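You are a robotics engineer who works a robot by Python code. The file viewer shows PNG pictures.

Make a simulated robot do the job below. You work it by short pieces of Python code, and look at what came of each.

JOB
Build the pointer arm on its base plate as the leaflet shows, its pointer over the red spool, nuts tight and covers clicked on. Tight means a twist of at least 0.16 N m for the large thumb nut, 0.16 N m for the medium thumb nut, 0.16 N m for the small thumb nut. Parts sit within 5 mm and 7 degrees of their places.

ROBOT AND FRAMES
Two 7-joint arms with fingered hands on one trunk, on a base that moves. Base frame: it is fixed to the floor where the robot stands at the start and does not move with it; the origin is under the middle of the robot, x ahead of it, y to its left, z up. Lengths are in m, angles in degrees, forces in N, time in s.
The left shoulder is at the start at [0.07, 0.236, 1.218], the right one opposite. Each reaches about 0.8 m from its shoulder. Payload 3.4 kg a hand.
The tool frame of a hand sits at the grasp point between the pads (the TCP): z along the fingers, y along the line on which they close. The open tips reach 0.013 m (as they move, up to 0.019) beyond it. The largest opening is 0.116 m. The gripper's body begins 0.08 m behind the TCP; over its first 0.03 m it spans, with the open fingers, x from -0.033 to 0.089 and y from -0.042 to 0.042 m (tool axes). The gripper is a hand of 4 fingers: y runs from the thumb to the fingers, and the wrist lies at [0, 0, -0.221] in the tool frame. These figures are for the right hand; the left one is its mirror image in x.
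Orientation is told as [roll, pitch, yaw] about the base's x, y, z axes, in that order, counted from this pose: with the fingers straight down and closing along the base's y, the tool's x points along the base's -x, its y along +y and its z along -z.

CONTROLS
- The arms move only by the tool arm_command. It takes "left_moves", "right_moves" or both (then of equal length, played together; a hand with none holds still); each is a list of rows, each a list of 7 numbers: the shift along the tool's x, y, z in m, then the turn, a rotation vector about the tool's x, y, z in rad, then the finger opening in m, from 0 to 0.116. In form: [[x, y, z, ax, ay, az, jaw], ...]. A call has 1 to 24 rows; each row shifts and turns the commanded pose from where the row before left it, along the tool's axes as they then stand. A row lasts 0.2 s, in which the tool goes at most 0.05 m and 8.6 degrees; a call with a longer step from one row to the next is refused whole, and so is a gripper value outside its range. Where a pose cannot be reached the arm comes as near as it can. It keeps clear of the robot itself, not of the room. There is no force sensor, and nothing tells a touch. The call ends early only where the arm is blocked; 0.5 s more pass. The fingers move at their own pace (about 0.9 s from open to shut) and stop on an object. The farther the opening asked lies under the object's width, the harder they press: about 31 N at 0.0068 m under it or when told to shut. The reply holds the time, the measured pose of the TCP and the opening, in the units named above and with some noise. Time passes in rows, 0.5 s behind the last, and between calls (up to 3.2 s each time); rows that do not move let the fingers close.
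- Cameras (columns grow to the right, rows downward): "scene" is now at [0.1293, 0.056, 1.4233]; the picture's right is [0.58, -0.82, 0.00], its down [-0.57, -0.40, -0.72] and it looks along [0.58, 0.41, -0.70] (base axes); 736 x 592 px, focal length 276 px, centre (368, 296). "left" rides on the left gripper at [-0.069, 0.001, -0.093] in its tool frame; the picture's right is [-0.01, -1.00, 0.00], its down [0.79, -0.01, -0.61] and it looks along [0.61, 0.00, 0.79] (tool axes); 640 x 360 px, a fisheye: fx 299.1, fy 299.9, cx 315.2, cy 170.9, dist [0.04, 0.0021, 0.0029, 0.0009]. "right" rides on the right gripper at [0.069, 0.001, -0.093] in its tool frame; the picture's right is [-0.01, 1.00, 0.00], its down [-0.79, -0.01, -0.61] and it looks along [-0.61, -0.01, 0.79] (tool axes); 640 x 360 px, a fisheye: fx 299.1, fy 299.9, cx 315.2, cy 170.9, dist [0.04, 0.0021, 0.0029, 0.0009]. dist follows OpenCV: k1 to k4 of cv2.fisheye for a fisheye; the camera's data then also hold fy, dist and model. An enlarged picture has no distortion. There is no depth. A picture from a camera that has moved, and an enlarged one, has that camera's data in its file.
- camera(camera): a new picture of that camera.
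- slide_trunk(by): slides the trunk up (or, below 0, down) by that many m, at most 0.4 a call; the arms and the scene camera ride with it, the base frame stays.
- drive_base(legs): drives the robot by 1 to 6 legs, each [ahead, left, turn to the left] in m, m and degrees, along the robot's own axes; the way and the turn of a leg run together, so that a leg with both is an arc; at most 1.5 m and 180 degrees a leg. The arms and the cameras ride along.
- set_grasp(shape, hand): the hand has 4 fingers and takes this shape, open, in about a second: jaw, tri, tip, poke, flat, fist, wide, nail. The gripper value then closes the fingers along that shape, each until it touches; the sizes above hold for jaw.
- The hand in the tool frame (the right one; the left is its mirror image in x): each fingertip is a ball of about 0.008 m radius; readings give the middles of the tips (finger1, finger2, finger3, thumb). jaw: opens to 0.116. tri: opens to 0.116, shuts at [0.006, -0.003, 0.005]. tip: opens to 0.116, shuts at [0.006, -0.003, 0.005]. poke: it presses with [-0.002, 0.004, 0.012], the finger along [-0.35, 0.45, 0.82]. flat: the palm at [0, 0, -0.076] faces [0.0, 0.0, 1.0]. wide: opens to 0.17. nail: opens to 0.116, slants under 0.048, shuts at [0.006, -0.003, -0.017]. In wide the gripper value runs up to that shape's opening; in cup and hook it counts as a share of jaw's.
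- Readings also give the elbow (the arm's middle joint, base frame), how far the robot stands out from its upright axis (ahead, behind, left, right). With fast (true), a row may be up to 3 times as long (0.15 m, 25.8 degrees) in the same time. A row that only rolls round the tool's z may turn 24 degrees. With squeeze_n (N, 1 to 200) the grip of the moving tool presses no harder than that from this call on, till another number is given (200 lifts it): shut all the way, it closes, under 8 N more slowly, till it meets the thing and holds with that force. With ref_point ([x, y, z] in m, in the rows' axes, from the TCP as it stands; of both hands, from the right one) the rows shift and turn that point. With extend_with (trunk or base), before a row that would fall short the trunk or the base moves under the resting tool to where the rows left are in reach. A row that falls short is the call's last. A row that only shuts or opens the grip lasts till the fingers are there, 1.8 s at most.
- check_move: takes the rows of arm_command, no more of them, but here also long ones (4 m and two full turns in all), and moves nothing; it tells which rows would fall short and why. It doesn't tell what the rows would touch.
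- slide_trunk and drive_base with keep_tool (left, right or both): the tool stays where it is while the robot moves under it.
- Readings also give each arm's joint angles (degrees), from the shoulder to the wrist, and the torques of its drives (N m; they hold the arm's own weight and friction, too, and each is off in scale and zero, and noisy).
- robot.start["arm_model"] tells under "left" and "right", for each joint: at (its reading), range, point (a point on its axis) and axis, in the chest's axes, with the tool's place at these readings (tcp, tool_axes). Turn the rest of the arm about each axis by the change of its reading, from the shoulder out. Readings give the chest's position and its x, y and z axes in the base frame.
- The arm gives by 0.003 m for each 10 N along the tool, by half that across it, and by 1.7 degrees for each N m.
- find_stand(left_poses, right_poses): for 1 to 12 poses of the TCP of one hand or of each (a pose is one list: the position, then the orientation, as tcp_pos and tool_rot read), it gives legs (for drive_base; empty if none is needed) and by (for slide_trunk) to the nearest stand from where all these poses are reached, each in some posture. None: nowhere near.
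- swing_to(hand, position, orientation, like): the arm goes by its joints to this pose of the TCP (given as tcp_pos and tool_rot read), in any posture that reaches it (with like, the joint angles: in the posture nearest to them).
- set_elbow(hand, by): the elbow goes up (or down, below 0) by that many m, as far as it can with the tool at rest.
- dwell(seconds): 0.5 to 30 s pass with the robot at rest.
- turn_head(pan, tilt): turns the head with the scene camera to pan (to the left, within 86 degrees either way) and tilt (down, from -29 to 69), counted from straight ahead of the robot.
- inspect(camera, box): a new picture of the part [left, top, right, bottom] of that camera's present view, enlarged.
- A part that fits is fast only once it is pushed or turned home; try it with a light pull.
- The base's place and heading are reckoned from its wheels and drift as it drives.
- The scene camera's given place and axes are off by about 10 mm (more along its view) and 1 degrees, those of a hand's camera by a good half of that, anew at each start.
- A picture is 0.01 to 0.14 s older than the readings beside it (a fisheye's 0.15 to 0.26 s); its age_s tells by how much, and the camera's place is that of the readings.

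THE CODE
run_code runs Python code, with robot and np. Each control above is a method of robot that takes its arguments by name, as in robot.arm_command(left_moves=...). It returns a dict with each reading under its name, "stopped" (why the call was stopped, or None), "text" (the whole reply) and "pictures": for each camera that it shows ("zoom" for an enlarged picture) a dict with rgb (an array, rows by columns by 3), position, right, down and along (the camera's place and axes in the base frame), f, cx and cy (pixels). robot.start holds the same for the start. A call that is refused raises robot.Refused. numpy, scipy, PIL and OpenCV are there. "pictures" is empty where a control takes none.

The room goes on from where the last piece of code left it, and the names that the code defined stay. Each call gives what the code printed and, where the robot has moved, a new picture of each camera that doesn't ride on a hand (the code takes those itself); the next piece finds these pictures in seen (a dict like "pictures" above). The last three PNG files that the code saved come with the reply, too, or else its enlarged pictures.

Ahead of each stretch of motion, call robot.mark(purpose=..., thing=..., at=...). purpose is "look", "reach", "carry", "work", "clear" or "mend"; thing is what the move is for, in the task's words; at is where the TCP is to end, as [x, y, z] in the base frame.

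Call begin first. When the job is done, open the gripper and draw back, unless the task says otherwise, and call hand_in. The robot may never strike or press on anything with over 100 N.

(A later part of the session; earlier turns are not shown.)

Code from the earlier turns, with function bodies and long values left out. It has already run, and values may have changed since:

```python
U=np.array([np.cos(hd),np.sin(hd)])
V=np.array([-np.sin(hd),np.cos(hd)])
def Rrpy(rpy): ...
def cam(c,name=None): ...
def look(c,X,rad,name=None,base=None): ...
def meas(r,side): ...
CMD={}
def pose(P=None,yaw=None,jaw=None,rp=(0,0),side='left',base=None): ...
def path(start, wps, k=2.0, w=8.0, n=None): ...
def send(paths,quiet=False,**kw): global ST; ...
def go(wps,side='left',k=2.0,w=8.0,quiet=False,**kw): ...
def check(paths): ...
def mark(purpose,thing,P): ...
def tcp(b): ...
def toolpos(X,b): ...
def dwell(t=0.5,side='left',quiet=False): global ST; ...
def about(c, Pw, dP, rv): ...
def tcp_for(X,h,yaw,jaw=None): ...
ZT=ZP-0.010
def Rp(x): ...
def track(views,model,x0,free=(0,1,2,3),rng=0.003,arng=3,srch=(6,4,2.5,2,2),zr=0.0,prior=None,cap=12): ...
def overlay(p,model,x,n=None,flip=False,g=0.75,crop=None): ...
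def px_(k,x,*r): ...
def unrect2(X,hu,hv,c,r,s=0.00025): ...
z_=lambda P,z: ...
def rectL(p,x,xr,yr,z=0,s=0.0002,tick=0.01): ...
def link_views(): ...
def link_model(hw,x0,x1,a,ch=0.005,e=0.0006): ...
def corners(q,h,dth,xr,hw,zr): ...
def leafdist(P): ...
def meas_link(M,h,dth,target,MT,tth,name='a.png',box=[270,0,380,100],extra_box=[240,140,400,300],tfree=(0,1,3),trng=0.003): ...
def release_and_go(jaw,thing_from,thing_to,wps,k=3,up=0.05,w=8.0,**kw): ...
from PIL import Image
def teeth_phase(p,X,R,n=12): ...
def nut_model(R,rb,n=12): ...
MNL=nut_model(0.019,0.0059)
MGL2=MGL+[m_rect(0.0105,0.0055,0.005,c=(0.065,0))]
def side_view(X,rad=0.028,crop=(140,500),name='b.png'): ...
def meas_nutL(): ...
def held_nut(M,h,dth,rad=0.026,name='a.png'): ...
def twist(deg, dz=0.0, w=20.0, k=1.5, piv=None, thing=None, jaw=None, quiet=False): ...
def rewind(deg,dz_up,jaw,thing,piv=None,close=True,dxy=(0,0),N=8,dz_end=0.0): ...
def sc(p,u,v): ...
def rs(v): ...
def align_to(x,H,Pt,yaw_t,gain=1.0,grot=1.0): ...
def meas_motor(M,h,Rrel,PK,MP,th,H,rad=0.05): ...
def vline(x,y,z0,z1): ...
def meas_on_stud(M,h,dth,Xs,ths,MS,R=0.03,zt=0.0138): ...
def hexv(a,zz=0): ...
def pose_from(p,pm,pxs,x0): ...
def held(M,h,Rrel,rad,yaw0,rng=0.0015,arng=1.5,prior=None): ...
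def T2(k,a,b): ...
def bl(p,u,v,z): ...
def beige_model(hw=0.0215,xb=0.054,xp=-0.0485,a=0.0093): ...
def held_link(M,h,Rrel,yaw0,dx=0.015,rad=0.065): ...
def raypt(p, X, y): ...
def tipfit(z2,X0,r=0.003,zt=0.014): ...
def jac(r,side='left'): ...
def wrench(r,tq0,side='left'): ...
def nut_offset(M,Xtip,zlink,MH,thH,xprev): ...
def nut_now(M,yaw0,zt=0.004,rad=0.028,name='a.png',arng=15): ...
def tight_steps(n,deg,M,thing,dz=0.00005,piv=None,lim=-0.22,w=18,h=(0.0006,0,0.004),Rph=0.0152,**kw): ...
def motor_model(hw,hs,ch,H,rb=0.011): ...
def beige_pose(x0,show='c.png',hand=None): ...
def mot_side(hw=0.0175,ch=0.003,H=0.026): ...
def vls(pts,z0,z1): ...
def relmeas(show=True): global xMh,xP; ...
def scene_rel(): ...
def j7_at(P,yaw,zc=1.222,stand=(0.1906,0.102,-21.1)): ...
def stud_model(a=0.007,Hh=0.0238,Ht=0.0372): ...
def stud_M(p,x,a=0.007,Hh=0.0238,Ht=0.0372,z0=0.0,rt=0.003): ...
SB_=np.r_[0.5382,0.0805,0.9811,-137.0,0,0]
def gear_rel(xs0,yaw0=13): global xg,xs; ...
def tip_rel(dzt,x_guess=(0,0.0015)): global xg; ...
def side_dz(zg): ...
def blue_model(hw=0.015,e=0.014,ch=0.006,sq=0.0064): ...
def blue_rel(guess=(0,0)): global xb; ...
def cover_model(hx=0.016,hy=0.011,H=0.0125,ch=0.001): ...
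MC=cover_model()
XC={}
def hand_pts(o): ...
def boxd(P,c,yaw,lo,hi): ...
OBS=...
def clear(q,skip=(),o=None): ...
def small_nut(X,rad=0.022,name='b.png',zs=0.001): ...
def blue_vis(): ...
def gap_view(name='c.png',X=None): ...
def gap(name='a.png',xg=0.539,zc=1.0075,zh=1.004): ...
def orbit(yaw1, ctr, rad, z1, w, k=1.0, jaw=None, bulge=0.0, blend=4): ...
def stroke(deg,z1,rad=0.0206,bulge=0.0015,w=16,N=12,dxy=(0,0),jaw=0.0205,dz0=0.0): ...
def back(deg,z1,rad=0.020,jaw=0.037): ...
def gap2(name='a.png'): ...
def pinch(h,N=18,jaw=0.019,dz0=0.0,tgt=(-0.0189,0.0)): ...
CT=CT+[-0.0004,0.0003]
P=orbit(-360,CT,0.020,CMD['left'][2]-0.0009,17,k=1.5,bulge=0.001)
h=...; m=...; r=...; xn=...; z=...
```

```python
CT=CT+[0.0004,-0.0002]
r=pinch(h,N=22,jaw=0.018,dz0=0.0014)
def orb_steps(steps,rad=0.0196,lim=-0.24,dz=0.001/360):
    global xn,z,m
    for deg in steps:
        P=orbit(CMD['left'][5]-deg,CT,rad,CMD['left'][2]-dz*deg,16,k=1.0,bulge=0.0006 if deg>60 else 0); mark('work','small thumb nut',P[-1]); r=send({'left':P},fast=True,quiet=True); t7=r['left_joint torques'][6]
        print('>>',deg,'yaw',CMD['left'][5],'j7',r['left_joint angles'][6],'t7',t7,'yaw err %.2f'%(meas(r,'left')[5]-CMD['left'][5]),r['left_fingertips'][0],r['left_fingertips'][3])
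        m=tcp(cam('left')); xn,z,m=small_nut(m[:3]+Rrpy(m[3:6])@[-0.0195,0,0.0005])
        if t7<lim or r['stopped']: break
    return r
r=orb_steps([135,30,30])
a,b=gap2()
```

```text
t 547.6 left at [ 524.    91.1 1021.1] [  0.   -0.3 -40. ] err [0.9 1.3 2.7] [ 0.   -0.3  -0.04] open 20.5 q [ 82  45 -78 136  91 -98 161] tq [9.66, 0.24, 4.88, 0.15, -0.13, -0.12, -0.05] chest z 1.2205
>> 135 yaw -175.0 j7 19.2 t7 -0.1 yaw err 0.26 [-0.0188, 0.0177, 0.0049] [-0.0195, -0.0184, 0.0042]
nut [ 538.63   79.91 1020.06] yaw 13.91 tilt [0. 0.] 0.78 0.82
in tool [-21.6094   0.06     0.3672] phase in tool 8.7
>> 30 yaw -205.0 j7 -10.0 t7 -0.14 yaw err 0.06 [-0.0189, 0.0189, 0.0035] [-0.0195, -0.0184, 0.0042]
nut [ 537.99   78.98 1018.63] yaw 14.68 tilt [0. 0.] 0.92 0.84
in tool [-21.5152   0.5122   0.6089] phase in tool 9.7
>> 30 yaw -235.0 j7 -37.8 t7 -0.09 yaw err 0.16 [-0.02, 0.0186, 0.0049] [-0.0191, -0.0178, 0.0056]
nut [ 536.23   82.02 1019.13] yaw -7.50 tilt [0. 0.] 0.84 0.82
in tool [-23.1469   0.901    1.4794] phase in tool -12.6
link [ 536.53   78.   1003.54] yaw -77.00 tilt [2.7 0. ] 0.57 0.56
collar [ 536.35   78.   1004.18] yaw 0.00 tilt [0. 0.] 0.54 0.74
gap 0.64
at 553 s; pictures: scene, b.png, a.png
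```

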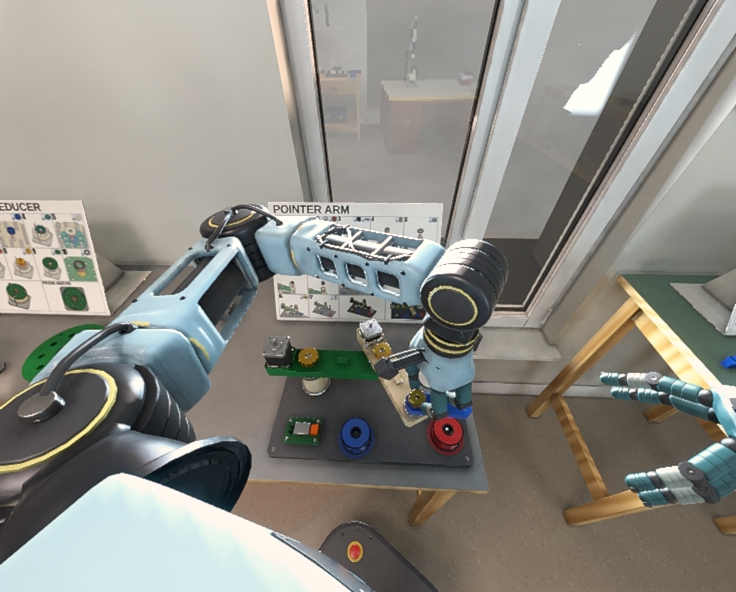

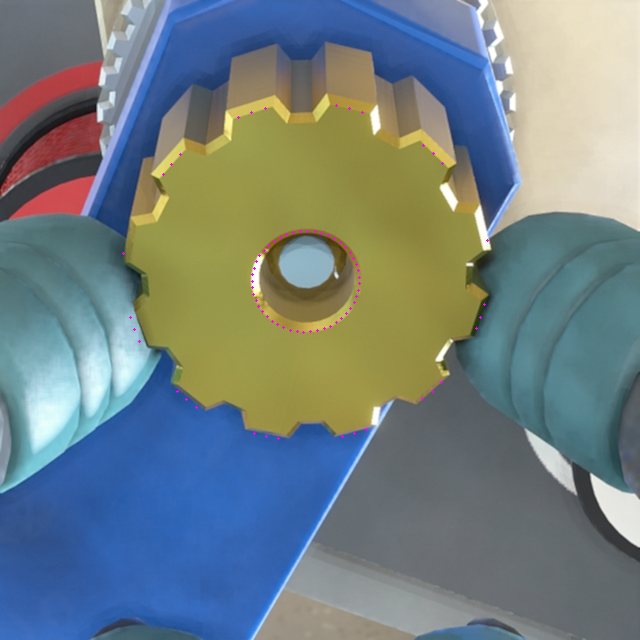

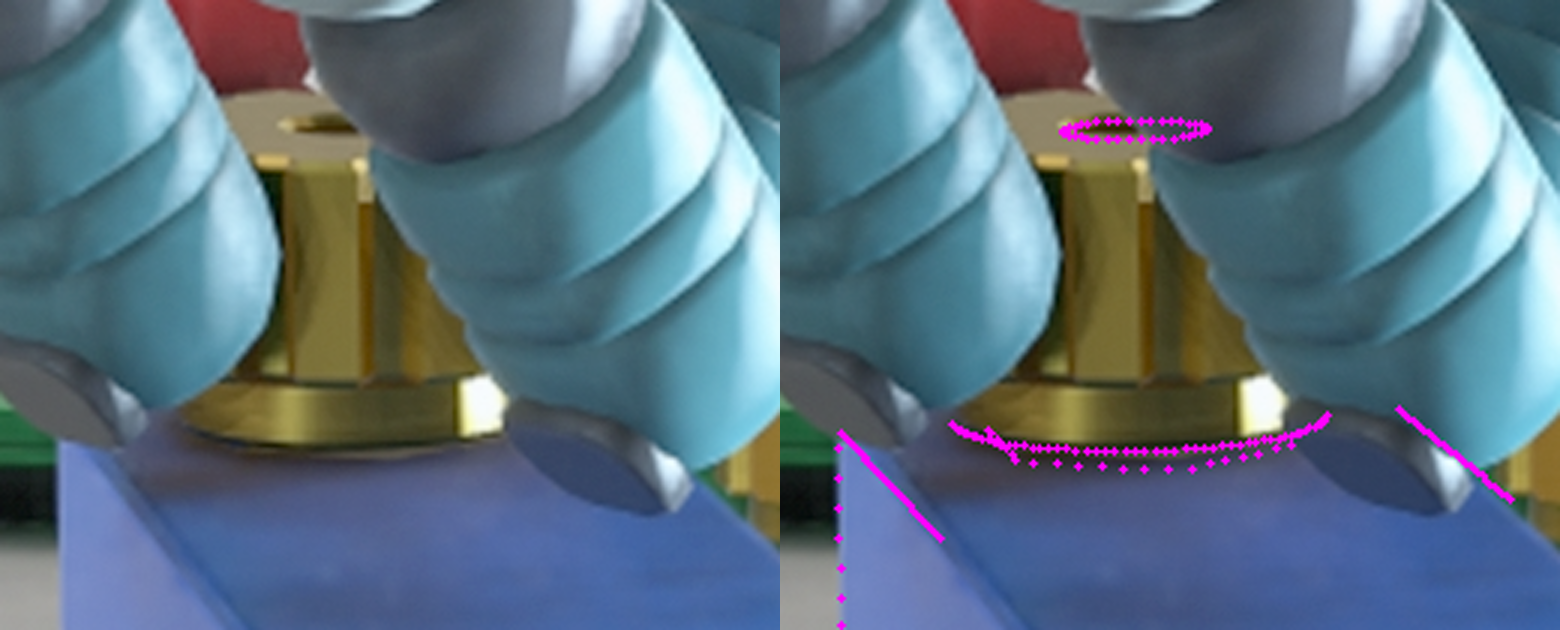

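```python
r=orb_steps([45,40,38],rad=0.0182,lim=-0.2)
a,b=gap2()
```

```text
>> 45 yaw -280.0 j7 -79.5 t7 -0.13 yaw err 0.06 [-0.0193, 0.0201, 0.0054] [-0.0183, -0.0177, 0.0043]
nut [ 536.87   83.39 1021.65] yaw -6.55 tilt [0. 0.] 0.54 0.76
in tool [-22.4953   1.4654   0.92  ] phase in tool 3.5
>> 40 yaw -320.0 j7 -117.7 t7 -0.13 yaw err 0.26 [-0.0188, 0.0172, 0.0046] [-0.0183, -0.0177, 0.0043]
nut [ 538.39   81.81 1021.3 ] yaw 14.98 tilt [0. 0.] 0.65 0.85
in tool [-21.6568   0.4092  -0.5361] phase in tool 4.8
>> 38 yaw -358.0 j7 -155.7 t7 -0.1 yaw err 0.16 [-0.0188, 0.0172, 0.0046] [-0.0182, -0.0187, 0.006]
nut [ 542.37   79.31 1022.41] yaw -12.72 tilt [0. 0.] 0.65 0.83
in tool [-20.3765  -0.1513  -0.4074] phase in tool -14.8
link [ 535.72   78.   1004.47] yaw -77.00 tilt [2.7 0. ] 0.58 0.57
collar [ 535.6    78.   1007.51] yaw 0.00 tilt [0. 0.] 0.59 0.42
gap 3.04
at 557 s; pictures: scene, b.png, a.png
```

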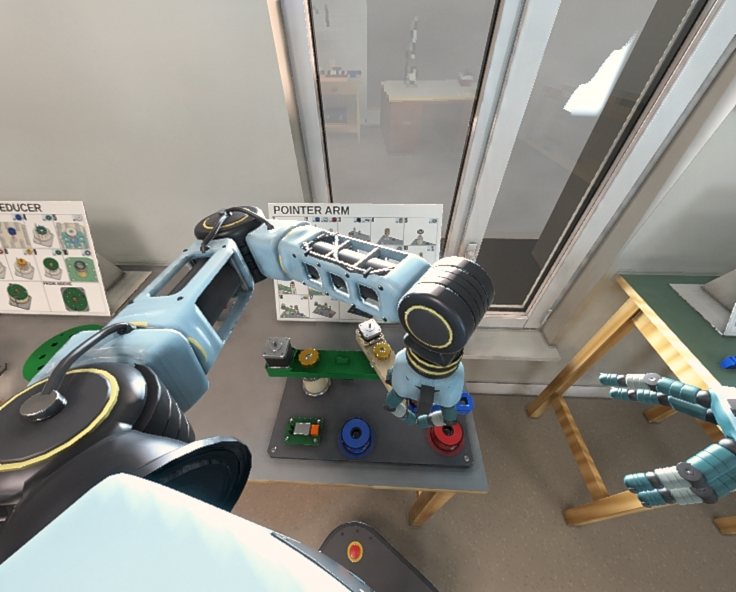

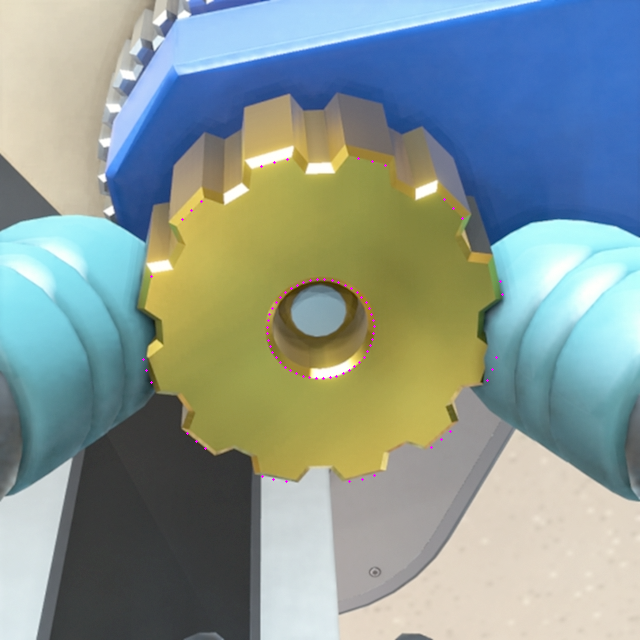

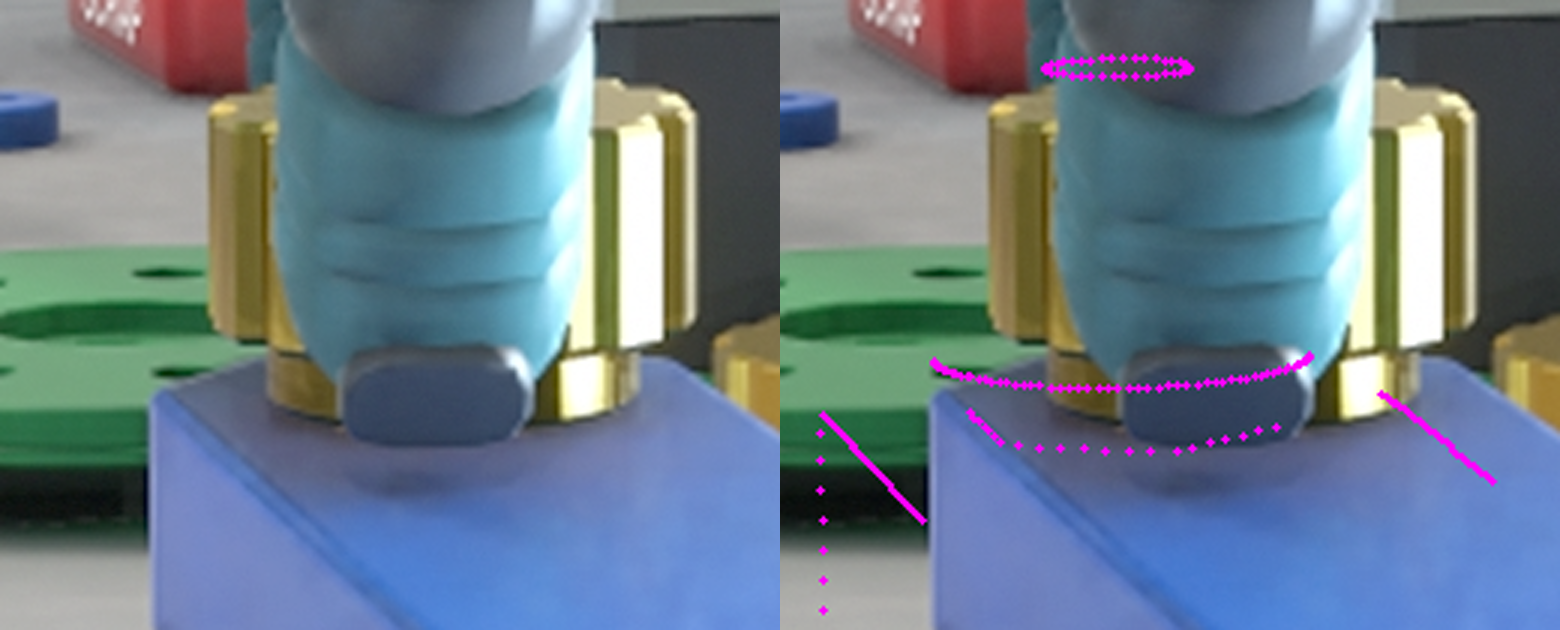

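```python
r=back(150,1.0183,rad=0.0192); r=dwell(0.5); tq0=r['left_joint torques']
m=tcp(cam('left')); xn,z,m=small_nut(m[:3]+Rrpy(m[3:6])@[-0.0195,0,0.001]); h=toolpos(xn[:3],z)
s=gap_view('c.png')
```

```text
t 560.2 left at [ 558.    70.3 1022.8] [   0.1    0.1 -208.1] err [2.9 1.3 4.5] [ 0.1   0.1  -0.14] open 36.6 q [ 82  42 -78 127  89 -99 -13] tq [9.51, 0.9, 5.22, 0.18, 0.03, -0.07, -0.04] chest z 1.2214
dwell t 560.7 err [2.9 1.3 4.5] [ 0.1   0.1  -0.14] open 36.6 tq [10.12, 0.29, 4.98, 0.12, 0.01, -0.1, -0.08] chest [0.1933, 0.0993, 1.2214]
nut [ 540.26   78.29 1018.02] yaw -11.03 tilt [0. 0.] 0.49 0.85
in tool [-18.7753   1.3432   4.3924] phase in tool -12.9
at 561 s; pictures: scene, b.png, c.png
```

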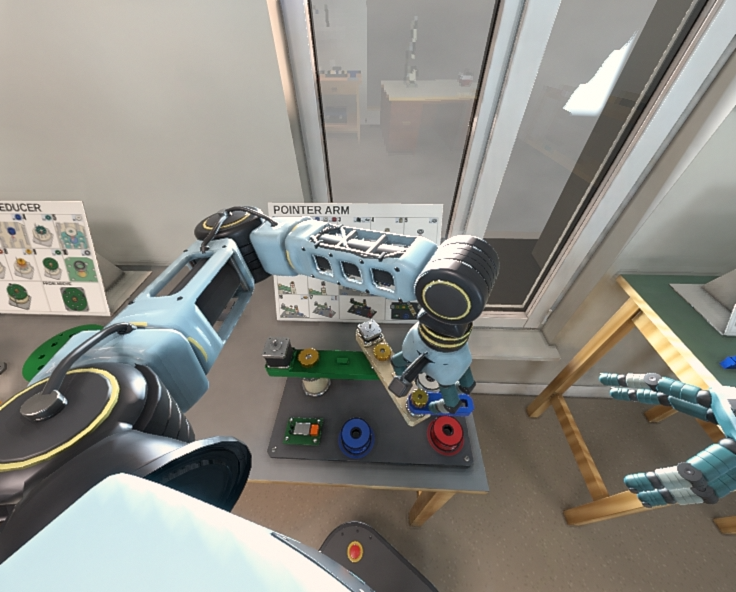

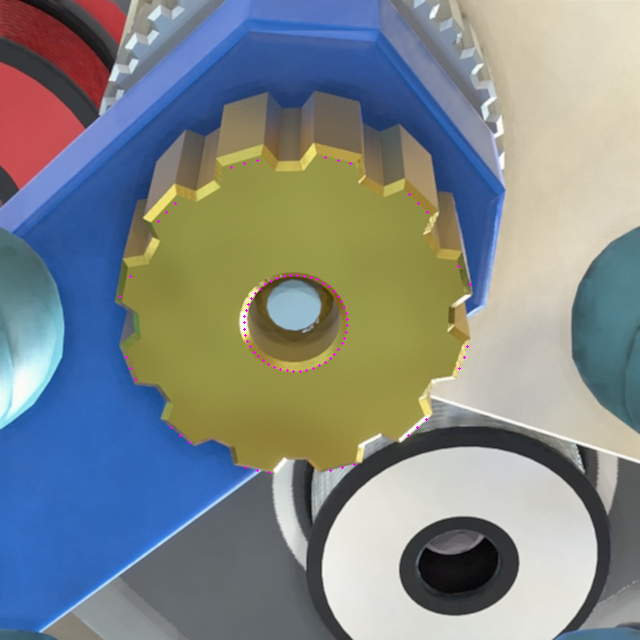

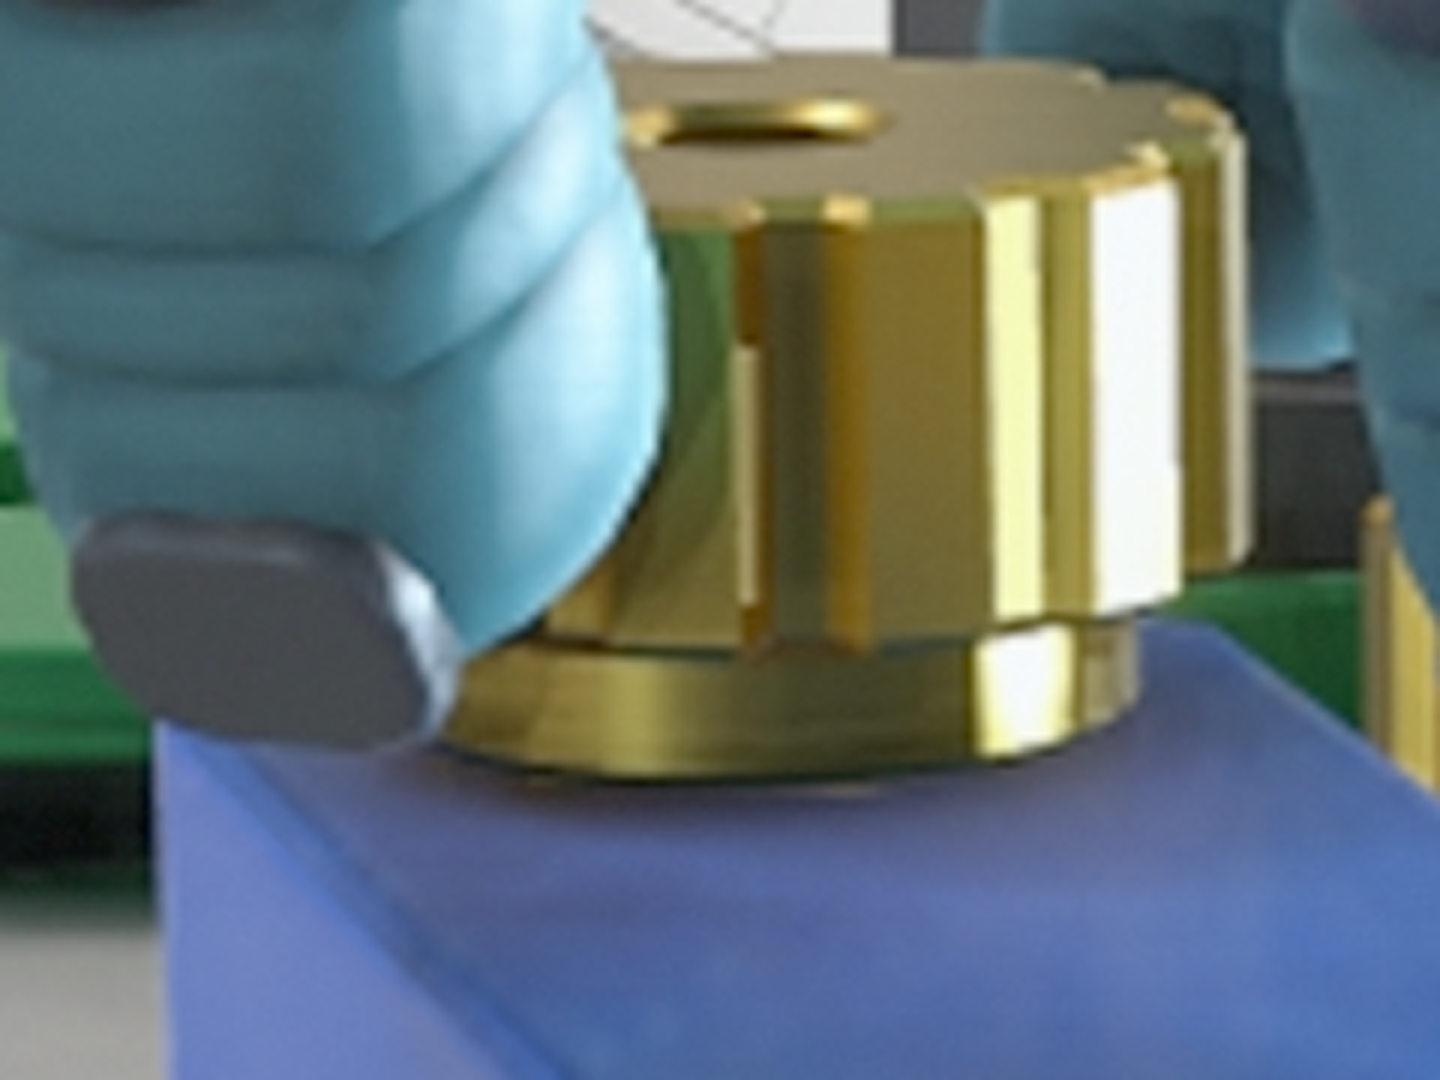

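```python
r=pinch(h,N=28,jaw=0.014,dz0=0.0030,tgt=(-0.0186,0.0)); print(r['left_fingertips'])
m=tcp(cam('left')); xn,z,m=small_nut(m[:3]+Rrpy(m[3:6])@[-0.0188,0,0.001]); h=toolpos(xn[:3],z)
def piv_steps(steps,lim=-0.3,dz=0.001/360,rad=0.0193):
    global xn,z,m,h
    for deg in steps:
        P=twist(deg,dz*deg,w=8.3,k=1.0,piv=np.array([-rad,0,0])); mark('work','small thumb nut',P[-1]); r=send({'left':P},quiet=True); t7=r['left_joint torques'][6]
        print('>>',deg,'yaw',CMD['left'][5],'j7',r['left_joint angles'][6],'t7',t7,'err',np.round((meas(r,'left')-CMD['left'])[:3]*1000,1),'yaw err %.2f'%(meas(r,'left')[5]-CMD['left'][5]),r['left_fingertips'][0],r['left_fingertips'][3])
        m=tcp(cam('left')); xn,z,m=small_nut(m[:3]+Rrpy(m[3:6])@[-0.019,0,0.0005]); h=toolpos(xn[:3],z)
        if t7<lim or r['stopped'] or abs(h[0]+0.0187)>0.003: break
    return r
r=piv_steps([24,24,24])
s=gap_view('c.png')
```

```text
t 562.0 left at [ 556.1   68.3 1019.4] [   0.2    0.1 -208.1] err [1.7 0.2 4.1] [ 0.2   0.1  -0.14] open 21.5 q [ 82  42 -78 127  89 -99 -12] tq [9.62, 1.05, 5.44, 0.48, -0.05, -0.01, -0.07] chest z 1.2214
[[-0.0191, 0.0173, 0.0041], [0.0187, 0.005, -0.0003], [0.0191, -0.0045, -0.0013], [-0.0187, -0.0173, 0.0032]]
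nut [ 540.01   78.06 1018.16] yaw -12.08 tilt [0. 0.] 0.39 0.79
in tool [-18.5167  -0.6162   1.3879] phase in tool -14.0
>> 24 yaw -232.0 j7 -34.7 t7 -0.39 err [1.4 2.4 3.5] yaw err 0.56 [-0.0191, 0.0173, 0.0041] [-0.0206, -0.0172, 0.0032]
nut [ 538.22   78.16 1016.93] yaw 2.82 tilt [0. 0.] 0.51 0.78
in tool [-18.9671   0.204    1.5682] phase in tool -5.6
at 563 s; pictures: scene, b.png, c.png
```

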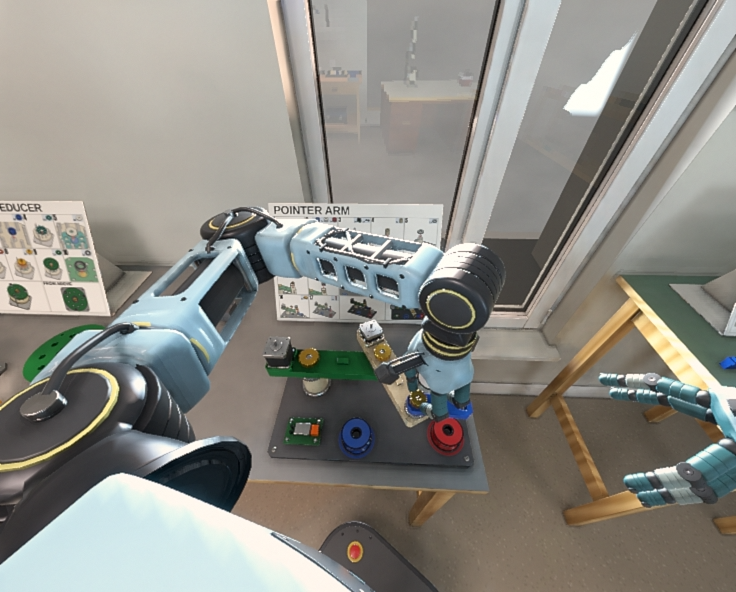

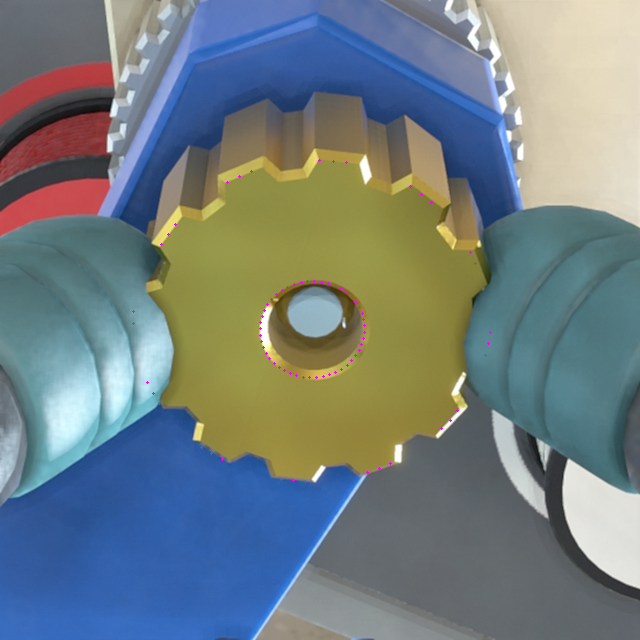

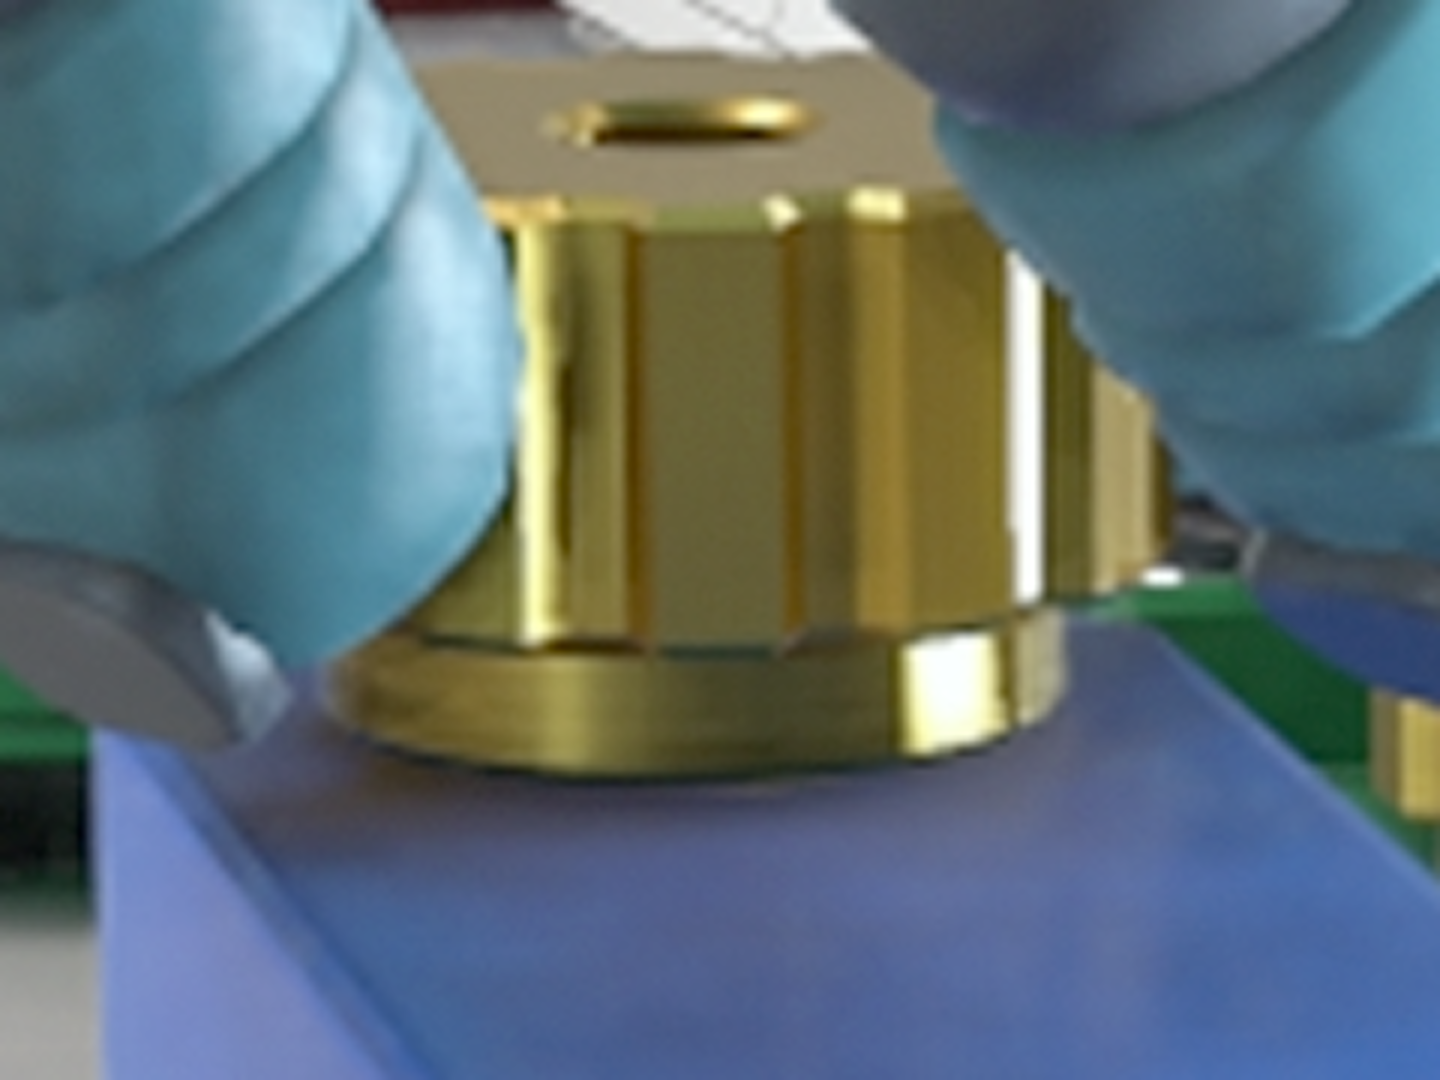

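```python
def nut_torque(r):
    F=wrench(r,tq0); a=Rrpy(CMD['left'][3:6])@np.array([-0.0193,0,0.004]); return F,F[5]-np.cross(a,F[:3])[2]
print(nut_torque(r))
r=piv_steps([12],lim=-0.6); print(nut_torque(r)); r=dwell(0.5); print(nut_torque(r))
```

```text
(array([-1.58,  1.76, -0.41,  0.05, -0.03,  0.31]), np.float64(0.3068831890733786))
>> 12 yaw -244.0 j7 -45.7 t7 -0.24 err [-0.2  0.2  3.6] yaw err 0.36 [-0.0191, 0.0173, 0.0041] [-0.0192, -0.0157, 0.0024]
nut [ 535.37   80.35 1016.98] yaw 1.12 tilt [0. 0.] 0.58 0.73
in tool [-23.0689   0.3213   0.1786] phase in tool 4.7
(array([-0.95, -1.63,  1.22,  0.  ,  0.04,  0.16]), np.float64(0.12972989325426718))
dwell t 565.1 err [-0.4  0.5  3.8] [0.   0.   0.36] open 20.5 tq [9.75, 1.73, 4.41, 0.5, -0.17, -0.55, -0.24] chest [0.1928, 0.0989, 1.2224]
(array([-1.16, -2.  ,  1.48,  0.05,  0.05,  0.16]), np.float64(0.12295667262539586))
at 565 s; pictures: scene, b.png
```

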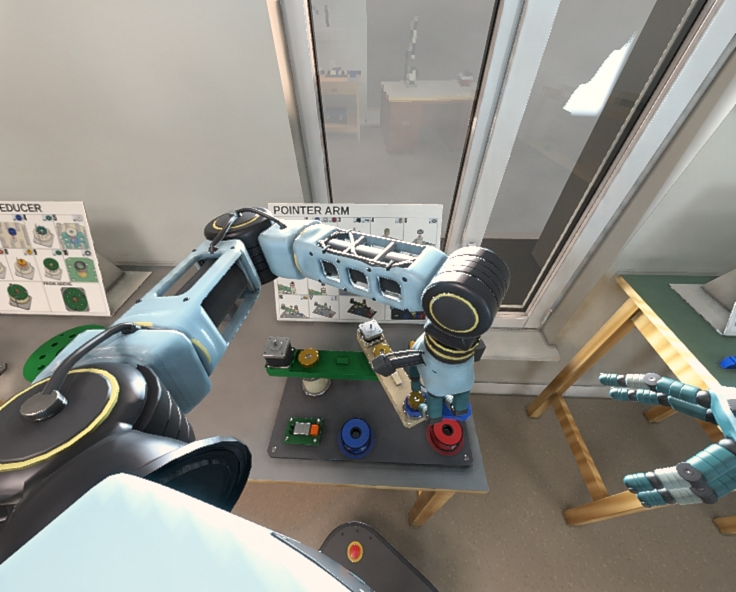

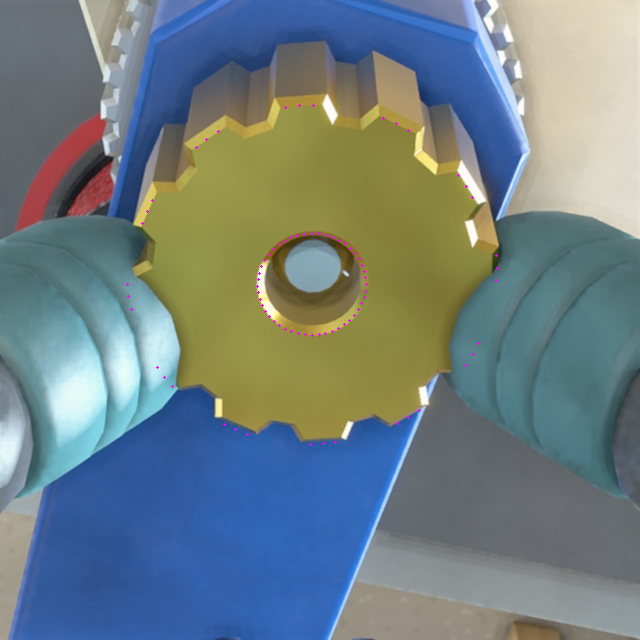

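```python
print([np.round(e['P'].max(0)*1000,1) for e in MNL],[ (len(e['P']),np.round(e['P'].min(0)*1000,1),np.round(e['P'].max(0)*1000,1),e['vis']) for e in MGL2])
def cyld(P,c,R,z0,z1): return np.hypot(np.maximum(np.linalg.norm(P[:,:2]-np.array(c),axis=1)-R,0),np.maximum(np.maximum(z0-P[:,2],P[:,2]-z1),0))
CYL={'nutL':([0.5854,0.2931],0.020,0.95,0.971),'nutM':([0.6185,0.1555],0.016,0.98,0.998),'gearS':([0.538,0.0795],0.018,0.98,0.991),'nutS':([0.538,0.0795],0.013,1.0,1.021),'gearM':([0.6185,0.1555],0.023,0.95,0.965)}
for k in ('nutL','nutM','stud'): OBS.pop(k,None)
OBS['blue']=([0.538,0.0795],-77,[-0.008,-0.015,0.99],[0.085,0.015,1.005]); OBS['blue2']=([0.538,0.0795],-77,[-0.015,-0.008,0.99],[0.085,0.008,1.005]); CYL['blue3']=([0.538,0.0795],0.0165,0.99,1.005)
def clear(q,skip=(),o=None,all=False):
    H=hand_pts(q[6] if o is None else o); P=q[:3]+H[:,:3]@Rrpy(q[3:6]).T; out={k:(boxd(P,*v)-H[:,3]).min() for k,v in OBS.items() if k not in skip}
    out.update({k:(cyld(P,*v)-H[:,3]).min() for k,v in CYL.items() if k not in skip})
    u=P[:,:2]@U; v=P[:,:2]@V; out['leaf']=(np.hypot(np.maximum((0.825+(P[:,2]-ZT)*0.58-u)*0.865,0),np.maximum(np.maximum(-0.135-v,v-0.292),0))-H[:,3]).min()
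    ks=sorted(out,key=out.get)
    return [(float(round(out[k]*1000,1)),k) for k in ks[:3]] if all else (float(round(out[ks[0]]*1000,1)),ks[0])
BG=np.array([0.5854+0.065*np.cos(np.radians(-77)),0.2931+0.065*np.sin(np.radians(-77)),0.9547]); BB=np.array([0.6185+0.054*np.cos(np.radians(-137)),0.1555+0.054*np.sin(np.radians(-137)),0.982])
for nm,B,yaws,sk in (('green',BG,(-257,-167,-77,-347),('green',)),('beige',BB,(-137,-317,-227,-47),('beige',))):
    for yaw in yaws:
        wd=0.015 if yaw in (-257,-77,-137,-317) else 0.025
        for off_ in (0,0.003,0.005):
            q=tcp_for(B+[0,0,0.0125],[0.0194+off_*(-1),0,0.0033],yaw,wd); q2=tcp_for(B+[0,0,0.0125],[0.0194+off_,0,0.0033],yaw,wd)
            print(nm,yaw,off_,'closed',clear(q,sk,all=True)[:2],'open',clear(q,sk,o=wd+0.013))
for nm,yaws in (('cov1',(-258.2,-78.2)),('cov2',(-259.5,-79.5))):
    for yaw in yaws:
        q=tcp_for(XC[nm][:3],[0.0164,0,0.0033],yaw,0.032); print(nm,yaw,[clear(q+np.r_[0,0,dz,0,0,0,0],(nm,)) for dz in (0,0.04,0.08,0.12)])
```

```text
[array([5.9, 5.9, 0. ]), array([19. , 19. , -0.5]), array([18.5, 18.5,  0. ])] [(137, array([-24.2, -24.9,   0. ]), array([161.4,  24.9,   0. ]), None), (137, array([-24.2, -25.5,  -0.6]), array([162. ,  25.5,  -0.6]), 'outch'), (72, array([-14.4, -12.8,   0. ]), array([14.4, 12.8,  0. ]), None), (66, array([-13.7, -12.2,  -0.6]), array([13.7, 12.2, -0.6]), 'inch'), (52, array([54.5, -5.5,  5. ]), array([75.5,  5.5,  5. ]), None)]
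green -257 0 closed [(2.8, 'nutL'), (12.0, 'motS')] open (6.5, 'nutL')
green -257 0.003 closed [(5.4, 'nutL'), (9.2, 'motS')] open (7.8, 'motS')
green -257 0.005 closed [(7.2, 'nutL'), (7.4, 'motS')] open (5.9, 'motS')
green -167 0 closed [(1.8, 'motS'), (7.0, 'beige')] open (2.4, 'beige')
green -167 0.003 closed [(-1.2, 'motS'), (5.6, 'beige')] open (-0.2, 'motS')
green -167 0.005 closed [(-3.2, 'motS'), (4.7, 'beige')] open (-2.1, 'motS')
green -77 0 closed [(-12.0, 'motS'), (-9.0, 'beige')] open (-12.0, 'motS')
green -77 0.003 closed [(-12.0, 'motS'), (-7.3, 'beige')] open (-12.0, 'motS')
green -77 0.005 closed [(-12.0, 'motS'), (-5.6, 'beige')] open (-12.0, 'motS')
green -347 0 closed [(-12.0, 'motS'), (-9.0, 'beige')] open (-12.0, 'motS')
green -347 0.003 closed [(-12.0, 'motS'), (-8.0, 'beige')] open (-12.0, 'motS')
green -347 0.005 closed [(-12.0, 'motS'), (-7.0, 'beige')] open (-12.0, 'motS')
beige -137 0 closed [(-2.1, 'gearS'), (-0.9, 'blue3')] open (2.3, 'gearS')
beige -137 0.003 closed [(0.2, 'gearS'), (1.5, 'blue3')] open (4.3, 'gearS')
beige -137 0.005 closed [(1.8, 'gearS'), (3.1, 'blue3')] open (5.7, 'gearS')
beige -317 0 closed [(-2.0, 'nutM'), (18.5, 'gearM')] open (3.0, 'nutM')
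beige -317 0.003 closed [(0.2, 'nutM'), (18.8, 'gearM')] open (4.8, 'nutM')
beige -317 0.005 closed [(1.8, 'nutM'), (19.1, 'gearM')] open (6.1, 'nutM')
beige -227 0 closed [(-4.4, 'nutS'), (1.5, 'blue')] open (-7.9, 'nutS')
beige -227 0.003 closed [(-4.3, 'nutS'), (1.5, 'blue')] open (-7.9, 'nutS')
beige -227 0.005 closed [(-4.0, 'nutS'), (1.9, 'blue')] open (-7.8, 'nutS')
beige -47 0 closed [(-4.4, 'nutS'), (1.4, 'blue')] open (-7.9, 'nutS')
beige -47 0.003 closed [(-4.1, 'nutS'), (2.0, 'blue3')] open (-7.8, 'nutS')
beige -47 0.005 closed [(-3.7, 'nutS'), (2.3, 'blue3')] open (-7.6, 'nutS')
cov1 -258.2 [(13.8, 'beige'), (13.8, 'motS'), (28.8, 'motS'), (41.1, 'motS')]
cov1 -78.2 [(11.3, 'cov2'), (33.6, 'cov2'), (57.0, 'spW'), (70.1, 'motS')]
cov2 -259.5 [(2.3, 'leaf'), (22.4, 'leaf'), (42.4, 'leaf'), (62.5, 'leaf')]
cov2 -79.5 [(8.5, 'leaf'), (26.1, 'leaf'), (45.2, 'leaf'), (64.9, 'leaf')]
at 565 s; pictures: none, as the robot has not moved
```

```python
hC=np.array([0.0186,0.0001,0.0033])
qg=tcp_for(XC['cov1'][:3],hC,-258.2,0.033); qh=qg.copy(); qh[2]+=0.024
c=CMD['left'].copy(); op=c.copy(); op[6]=0.037; op[2]+=0.0005
w1=pose(c[:3]+[0,0,0.034],c[5],0.037); w2=pose([0.70,0.075,1.05],-255,0.033); w3=pose([0.752,0.102,0.995],-258.2,0.033); w4=qh.copy(); w4[:3]+=[0.008,-0.008,0.035]
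wps=[(w1,0.018),(w2,0.04),(w3,0.035),(w4,0.03),(qh,0.02)]
P=path(op,wps,3,8); print(len(P),[clear(q) for q in P[1:]]); check({'left':np.vstack([P,qg])})
if min(clear(q)[0] for q in P[3:])>9:
    r=release_and_go(0.037,'small thumb nut','yellow cover',wps,k=3,squeeze_n=12)
    r=dwell(0.5); tq0=r['left_joint torques']
    p=cam('left','a.png'); m=tcp(p); print('off',np.round((CMD['left']-m)[:3]*1000,1))
    z=look('left',XC['cov1'][:3],0.03)
    xc,mad,us=track(z,MC,XC['cov1'],free=(0,1,2,3),rng=0.004,arng=1,prior=[0.004,0.004,0.001,2,1,1]); px_('cov',xc,mad,us); print('in tool',toolpos(xc[:3],z)*1000,xc[3]-m[5])
    Image.fromarray(overlay(z,MC,xc,g=1)).save('b.png')
    s=side_view(SB_[:3]+[0.005,0,0.02],0.035,(60,580),'c.png')
```

```text
16 [(4.1, 'nutS'), (7.1, 'nutS'), (11.0, 'nutS'), (21.1, 'nutS'), (53.6, 'nutS'), (66.2, 'nutM'), (63.9, 'motS'), (62.1, 'motS'), (55.8, 'motS'), (51.7, 'motS'), (31.7, 'motS'), (19.2, 'motS'), (16.2, 'motS'), (14.5, 'motS'), (13.9, 'motS')]
check 17 rows: every row is in reach
left fingertips at the last pose, as now bent (base frame): [[0.716, 0.125, 0.865], [0.734, 0.09, 0.869], [0.744, 0.092, 0.869], [0.749, 0.131, 0.866]]
t 570.3 left at [740.  113.8 892.1] [   0.1    0.2 -257.9] err [1.3 0.1 3. ] [0.1  0.2  0.26] open 34.1 q [  72   44  -85   91   77  -83 -101] tq [11.7, 2.01, 5.74, 1.23, -0.12, -0.01, -0.09] chest z 1.219
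dwell t 570.8 err [1.2 0.2 2.9] [0.1  0.2  0.26] open 34.1 tq [12.31, 1.34, 5.77, 0.95, -0.03, -0.08, -0.06] chest [0.1921, 0.1004, 1.219]
off [-1.4 -0.  -2.3]
cov [743.1   93.01 861.73] yaw -77.29 tilt [0. 0.] 0.5 0.91
in tool [20.7139  1.2725 29.7212] 180.70271225866497
at 571 s; pictures: scene, a.png, b.png, c.png
```

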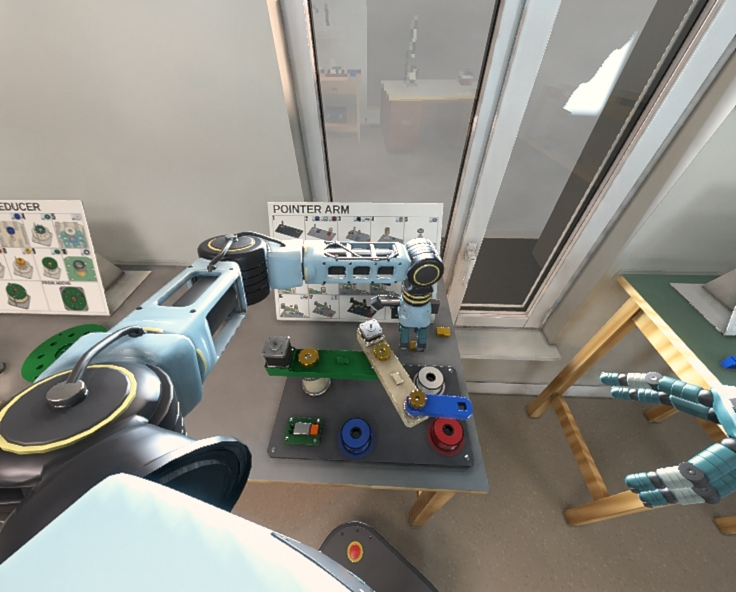

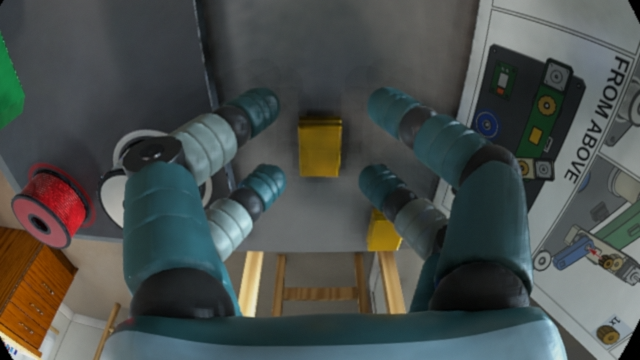

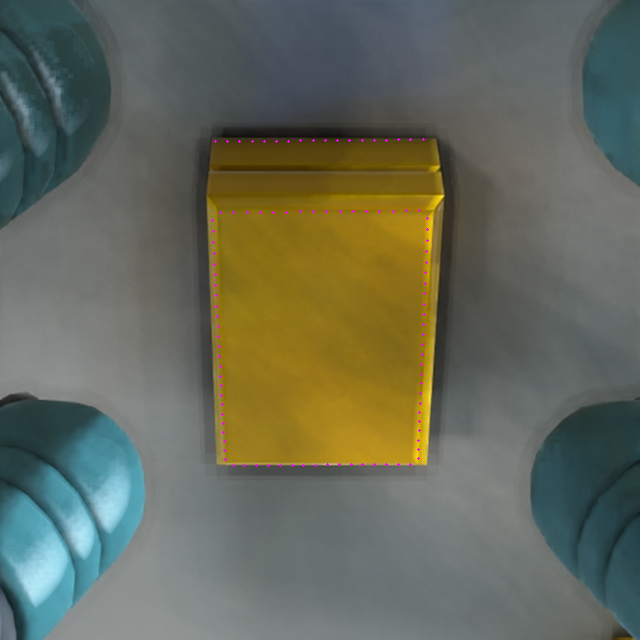

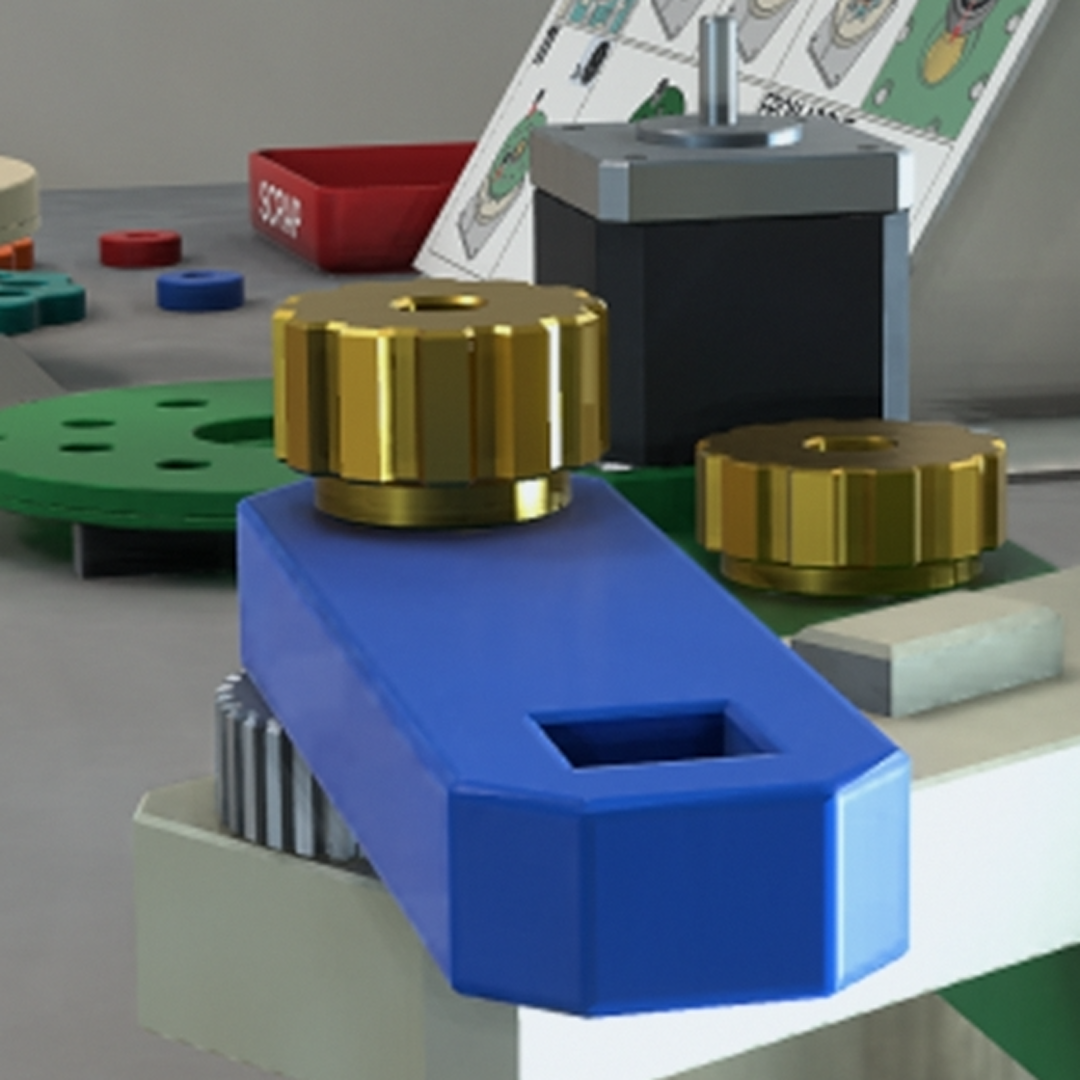

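```python
def descend_to(xobj,z,m,tgt,dyaw,thing,v=0.010):
    h=toolpos(xobj[:3],z); d=Rrpy(m[3:6])@(h-np.array(tgt)); c=CMD['left'].copy()
    q=about(c,c[:3]+Rrpy(c[3:6])@[tgt[0],0,0],d,[0,0,dyaw]); q1=q.copy(); q1[2]+=0.4*abs(d[2])
    mark('reach',thing,q); go([(q1,v),(q,v*0.65)],k=1.5); return dwell(0.5)
r=descend_to(xc,z,m,[0.0186,0.0001,0.0029],0.6,'yellow cover')
m=tcp(cam('left')); z=look('left',xc[:3],0.028)
xc,mad,us=track(z,MC,xc,free=(0,1,2,3),rng=0.003,arng=0.5,prior=[0.004,0.004,0.0015,2,1,1]); px_('cov',xc,mad,us); print('in tool',toolpos(xc[:3],z)*1000,xc[3]-m[5],r['left_fingertips'])
Image.fromarray(overlay(z,MC,xc,g=1)).save('b.png'); s=side_view(xc[:3],0.03,(120,520),'c.png')
```

```text
t 572.2 left at [738.2 111.4 865.2] [   0.2    0.  -257.5] err [0.5 0.2 2.9] [0.2  0.   0.06] open 34.1 q [  70   43  -86   89   76  -80 -101] tq [11.54, 1.16, 5.77, 0.73, -0.02, -0.08, -0.04] chest z 1.219
dwell t 572.7 err [0.4 0.1 2.9] [0.2  0.   0.16] open 34.1 tq [12.3, 1.94, 5.49, 1.18, 0.02, -0.08, -0.07] chest [0.1921, 0.1004, 1.219]
cov [743.35  93.05 862.93] yaw -78.04 tilt [0. 0.] 0.25 0.81
in tool [18.4913  0.1081  2.2692] 179.27955582591198 [[-0.019, 0.025, 0.0053], [0.0186, 0.0236, 0.0038], [0.0191, -0.0237, 0.004], [-0.0188, -0.0245, 0.004]]
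at 573 s; pictures: scene, b.png, c.png
```

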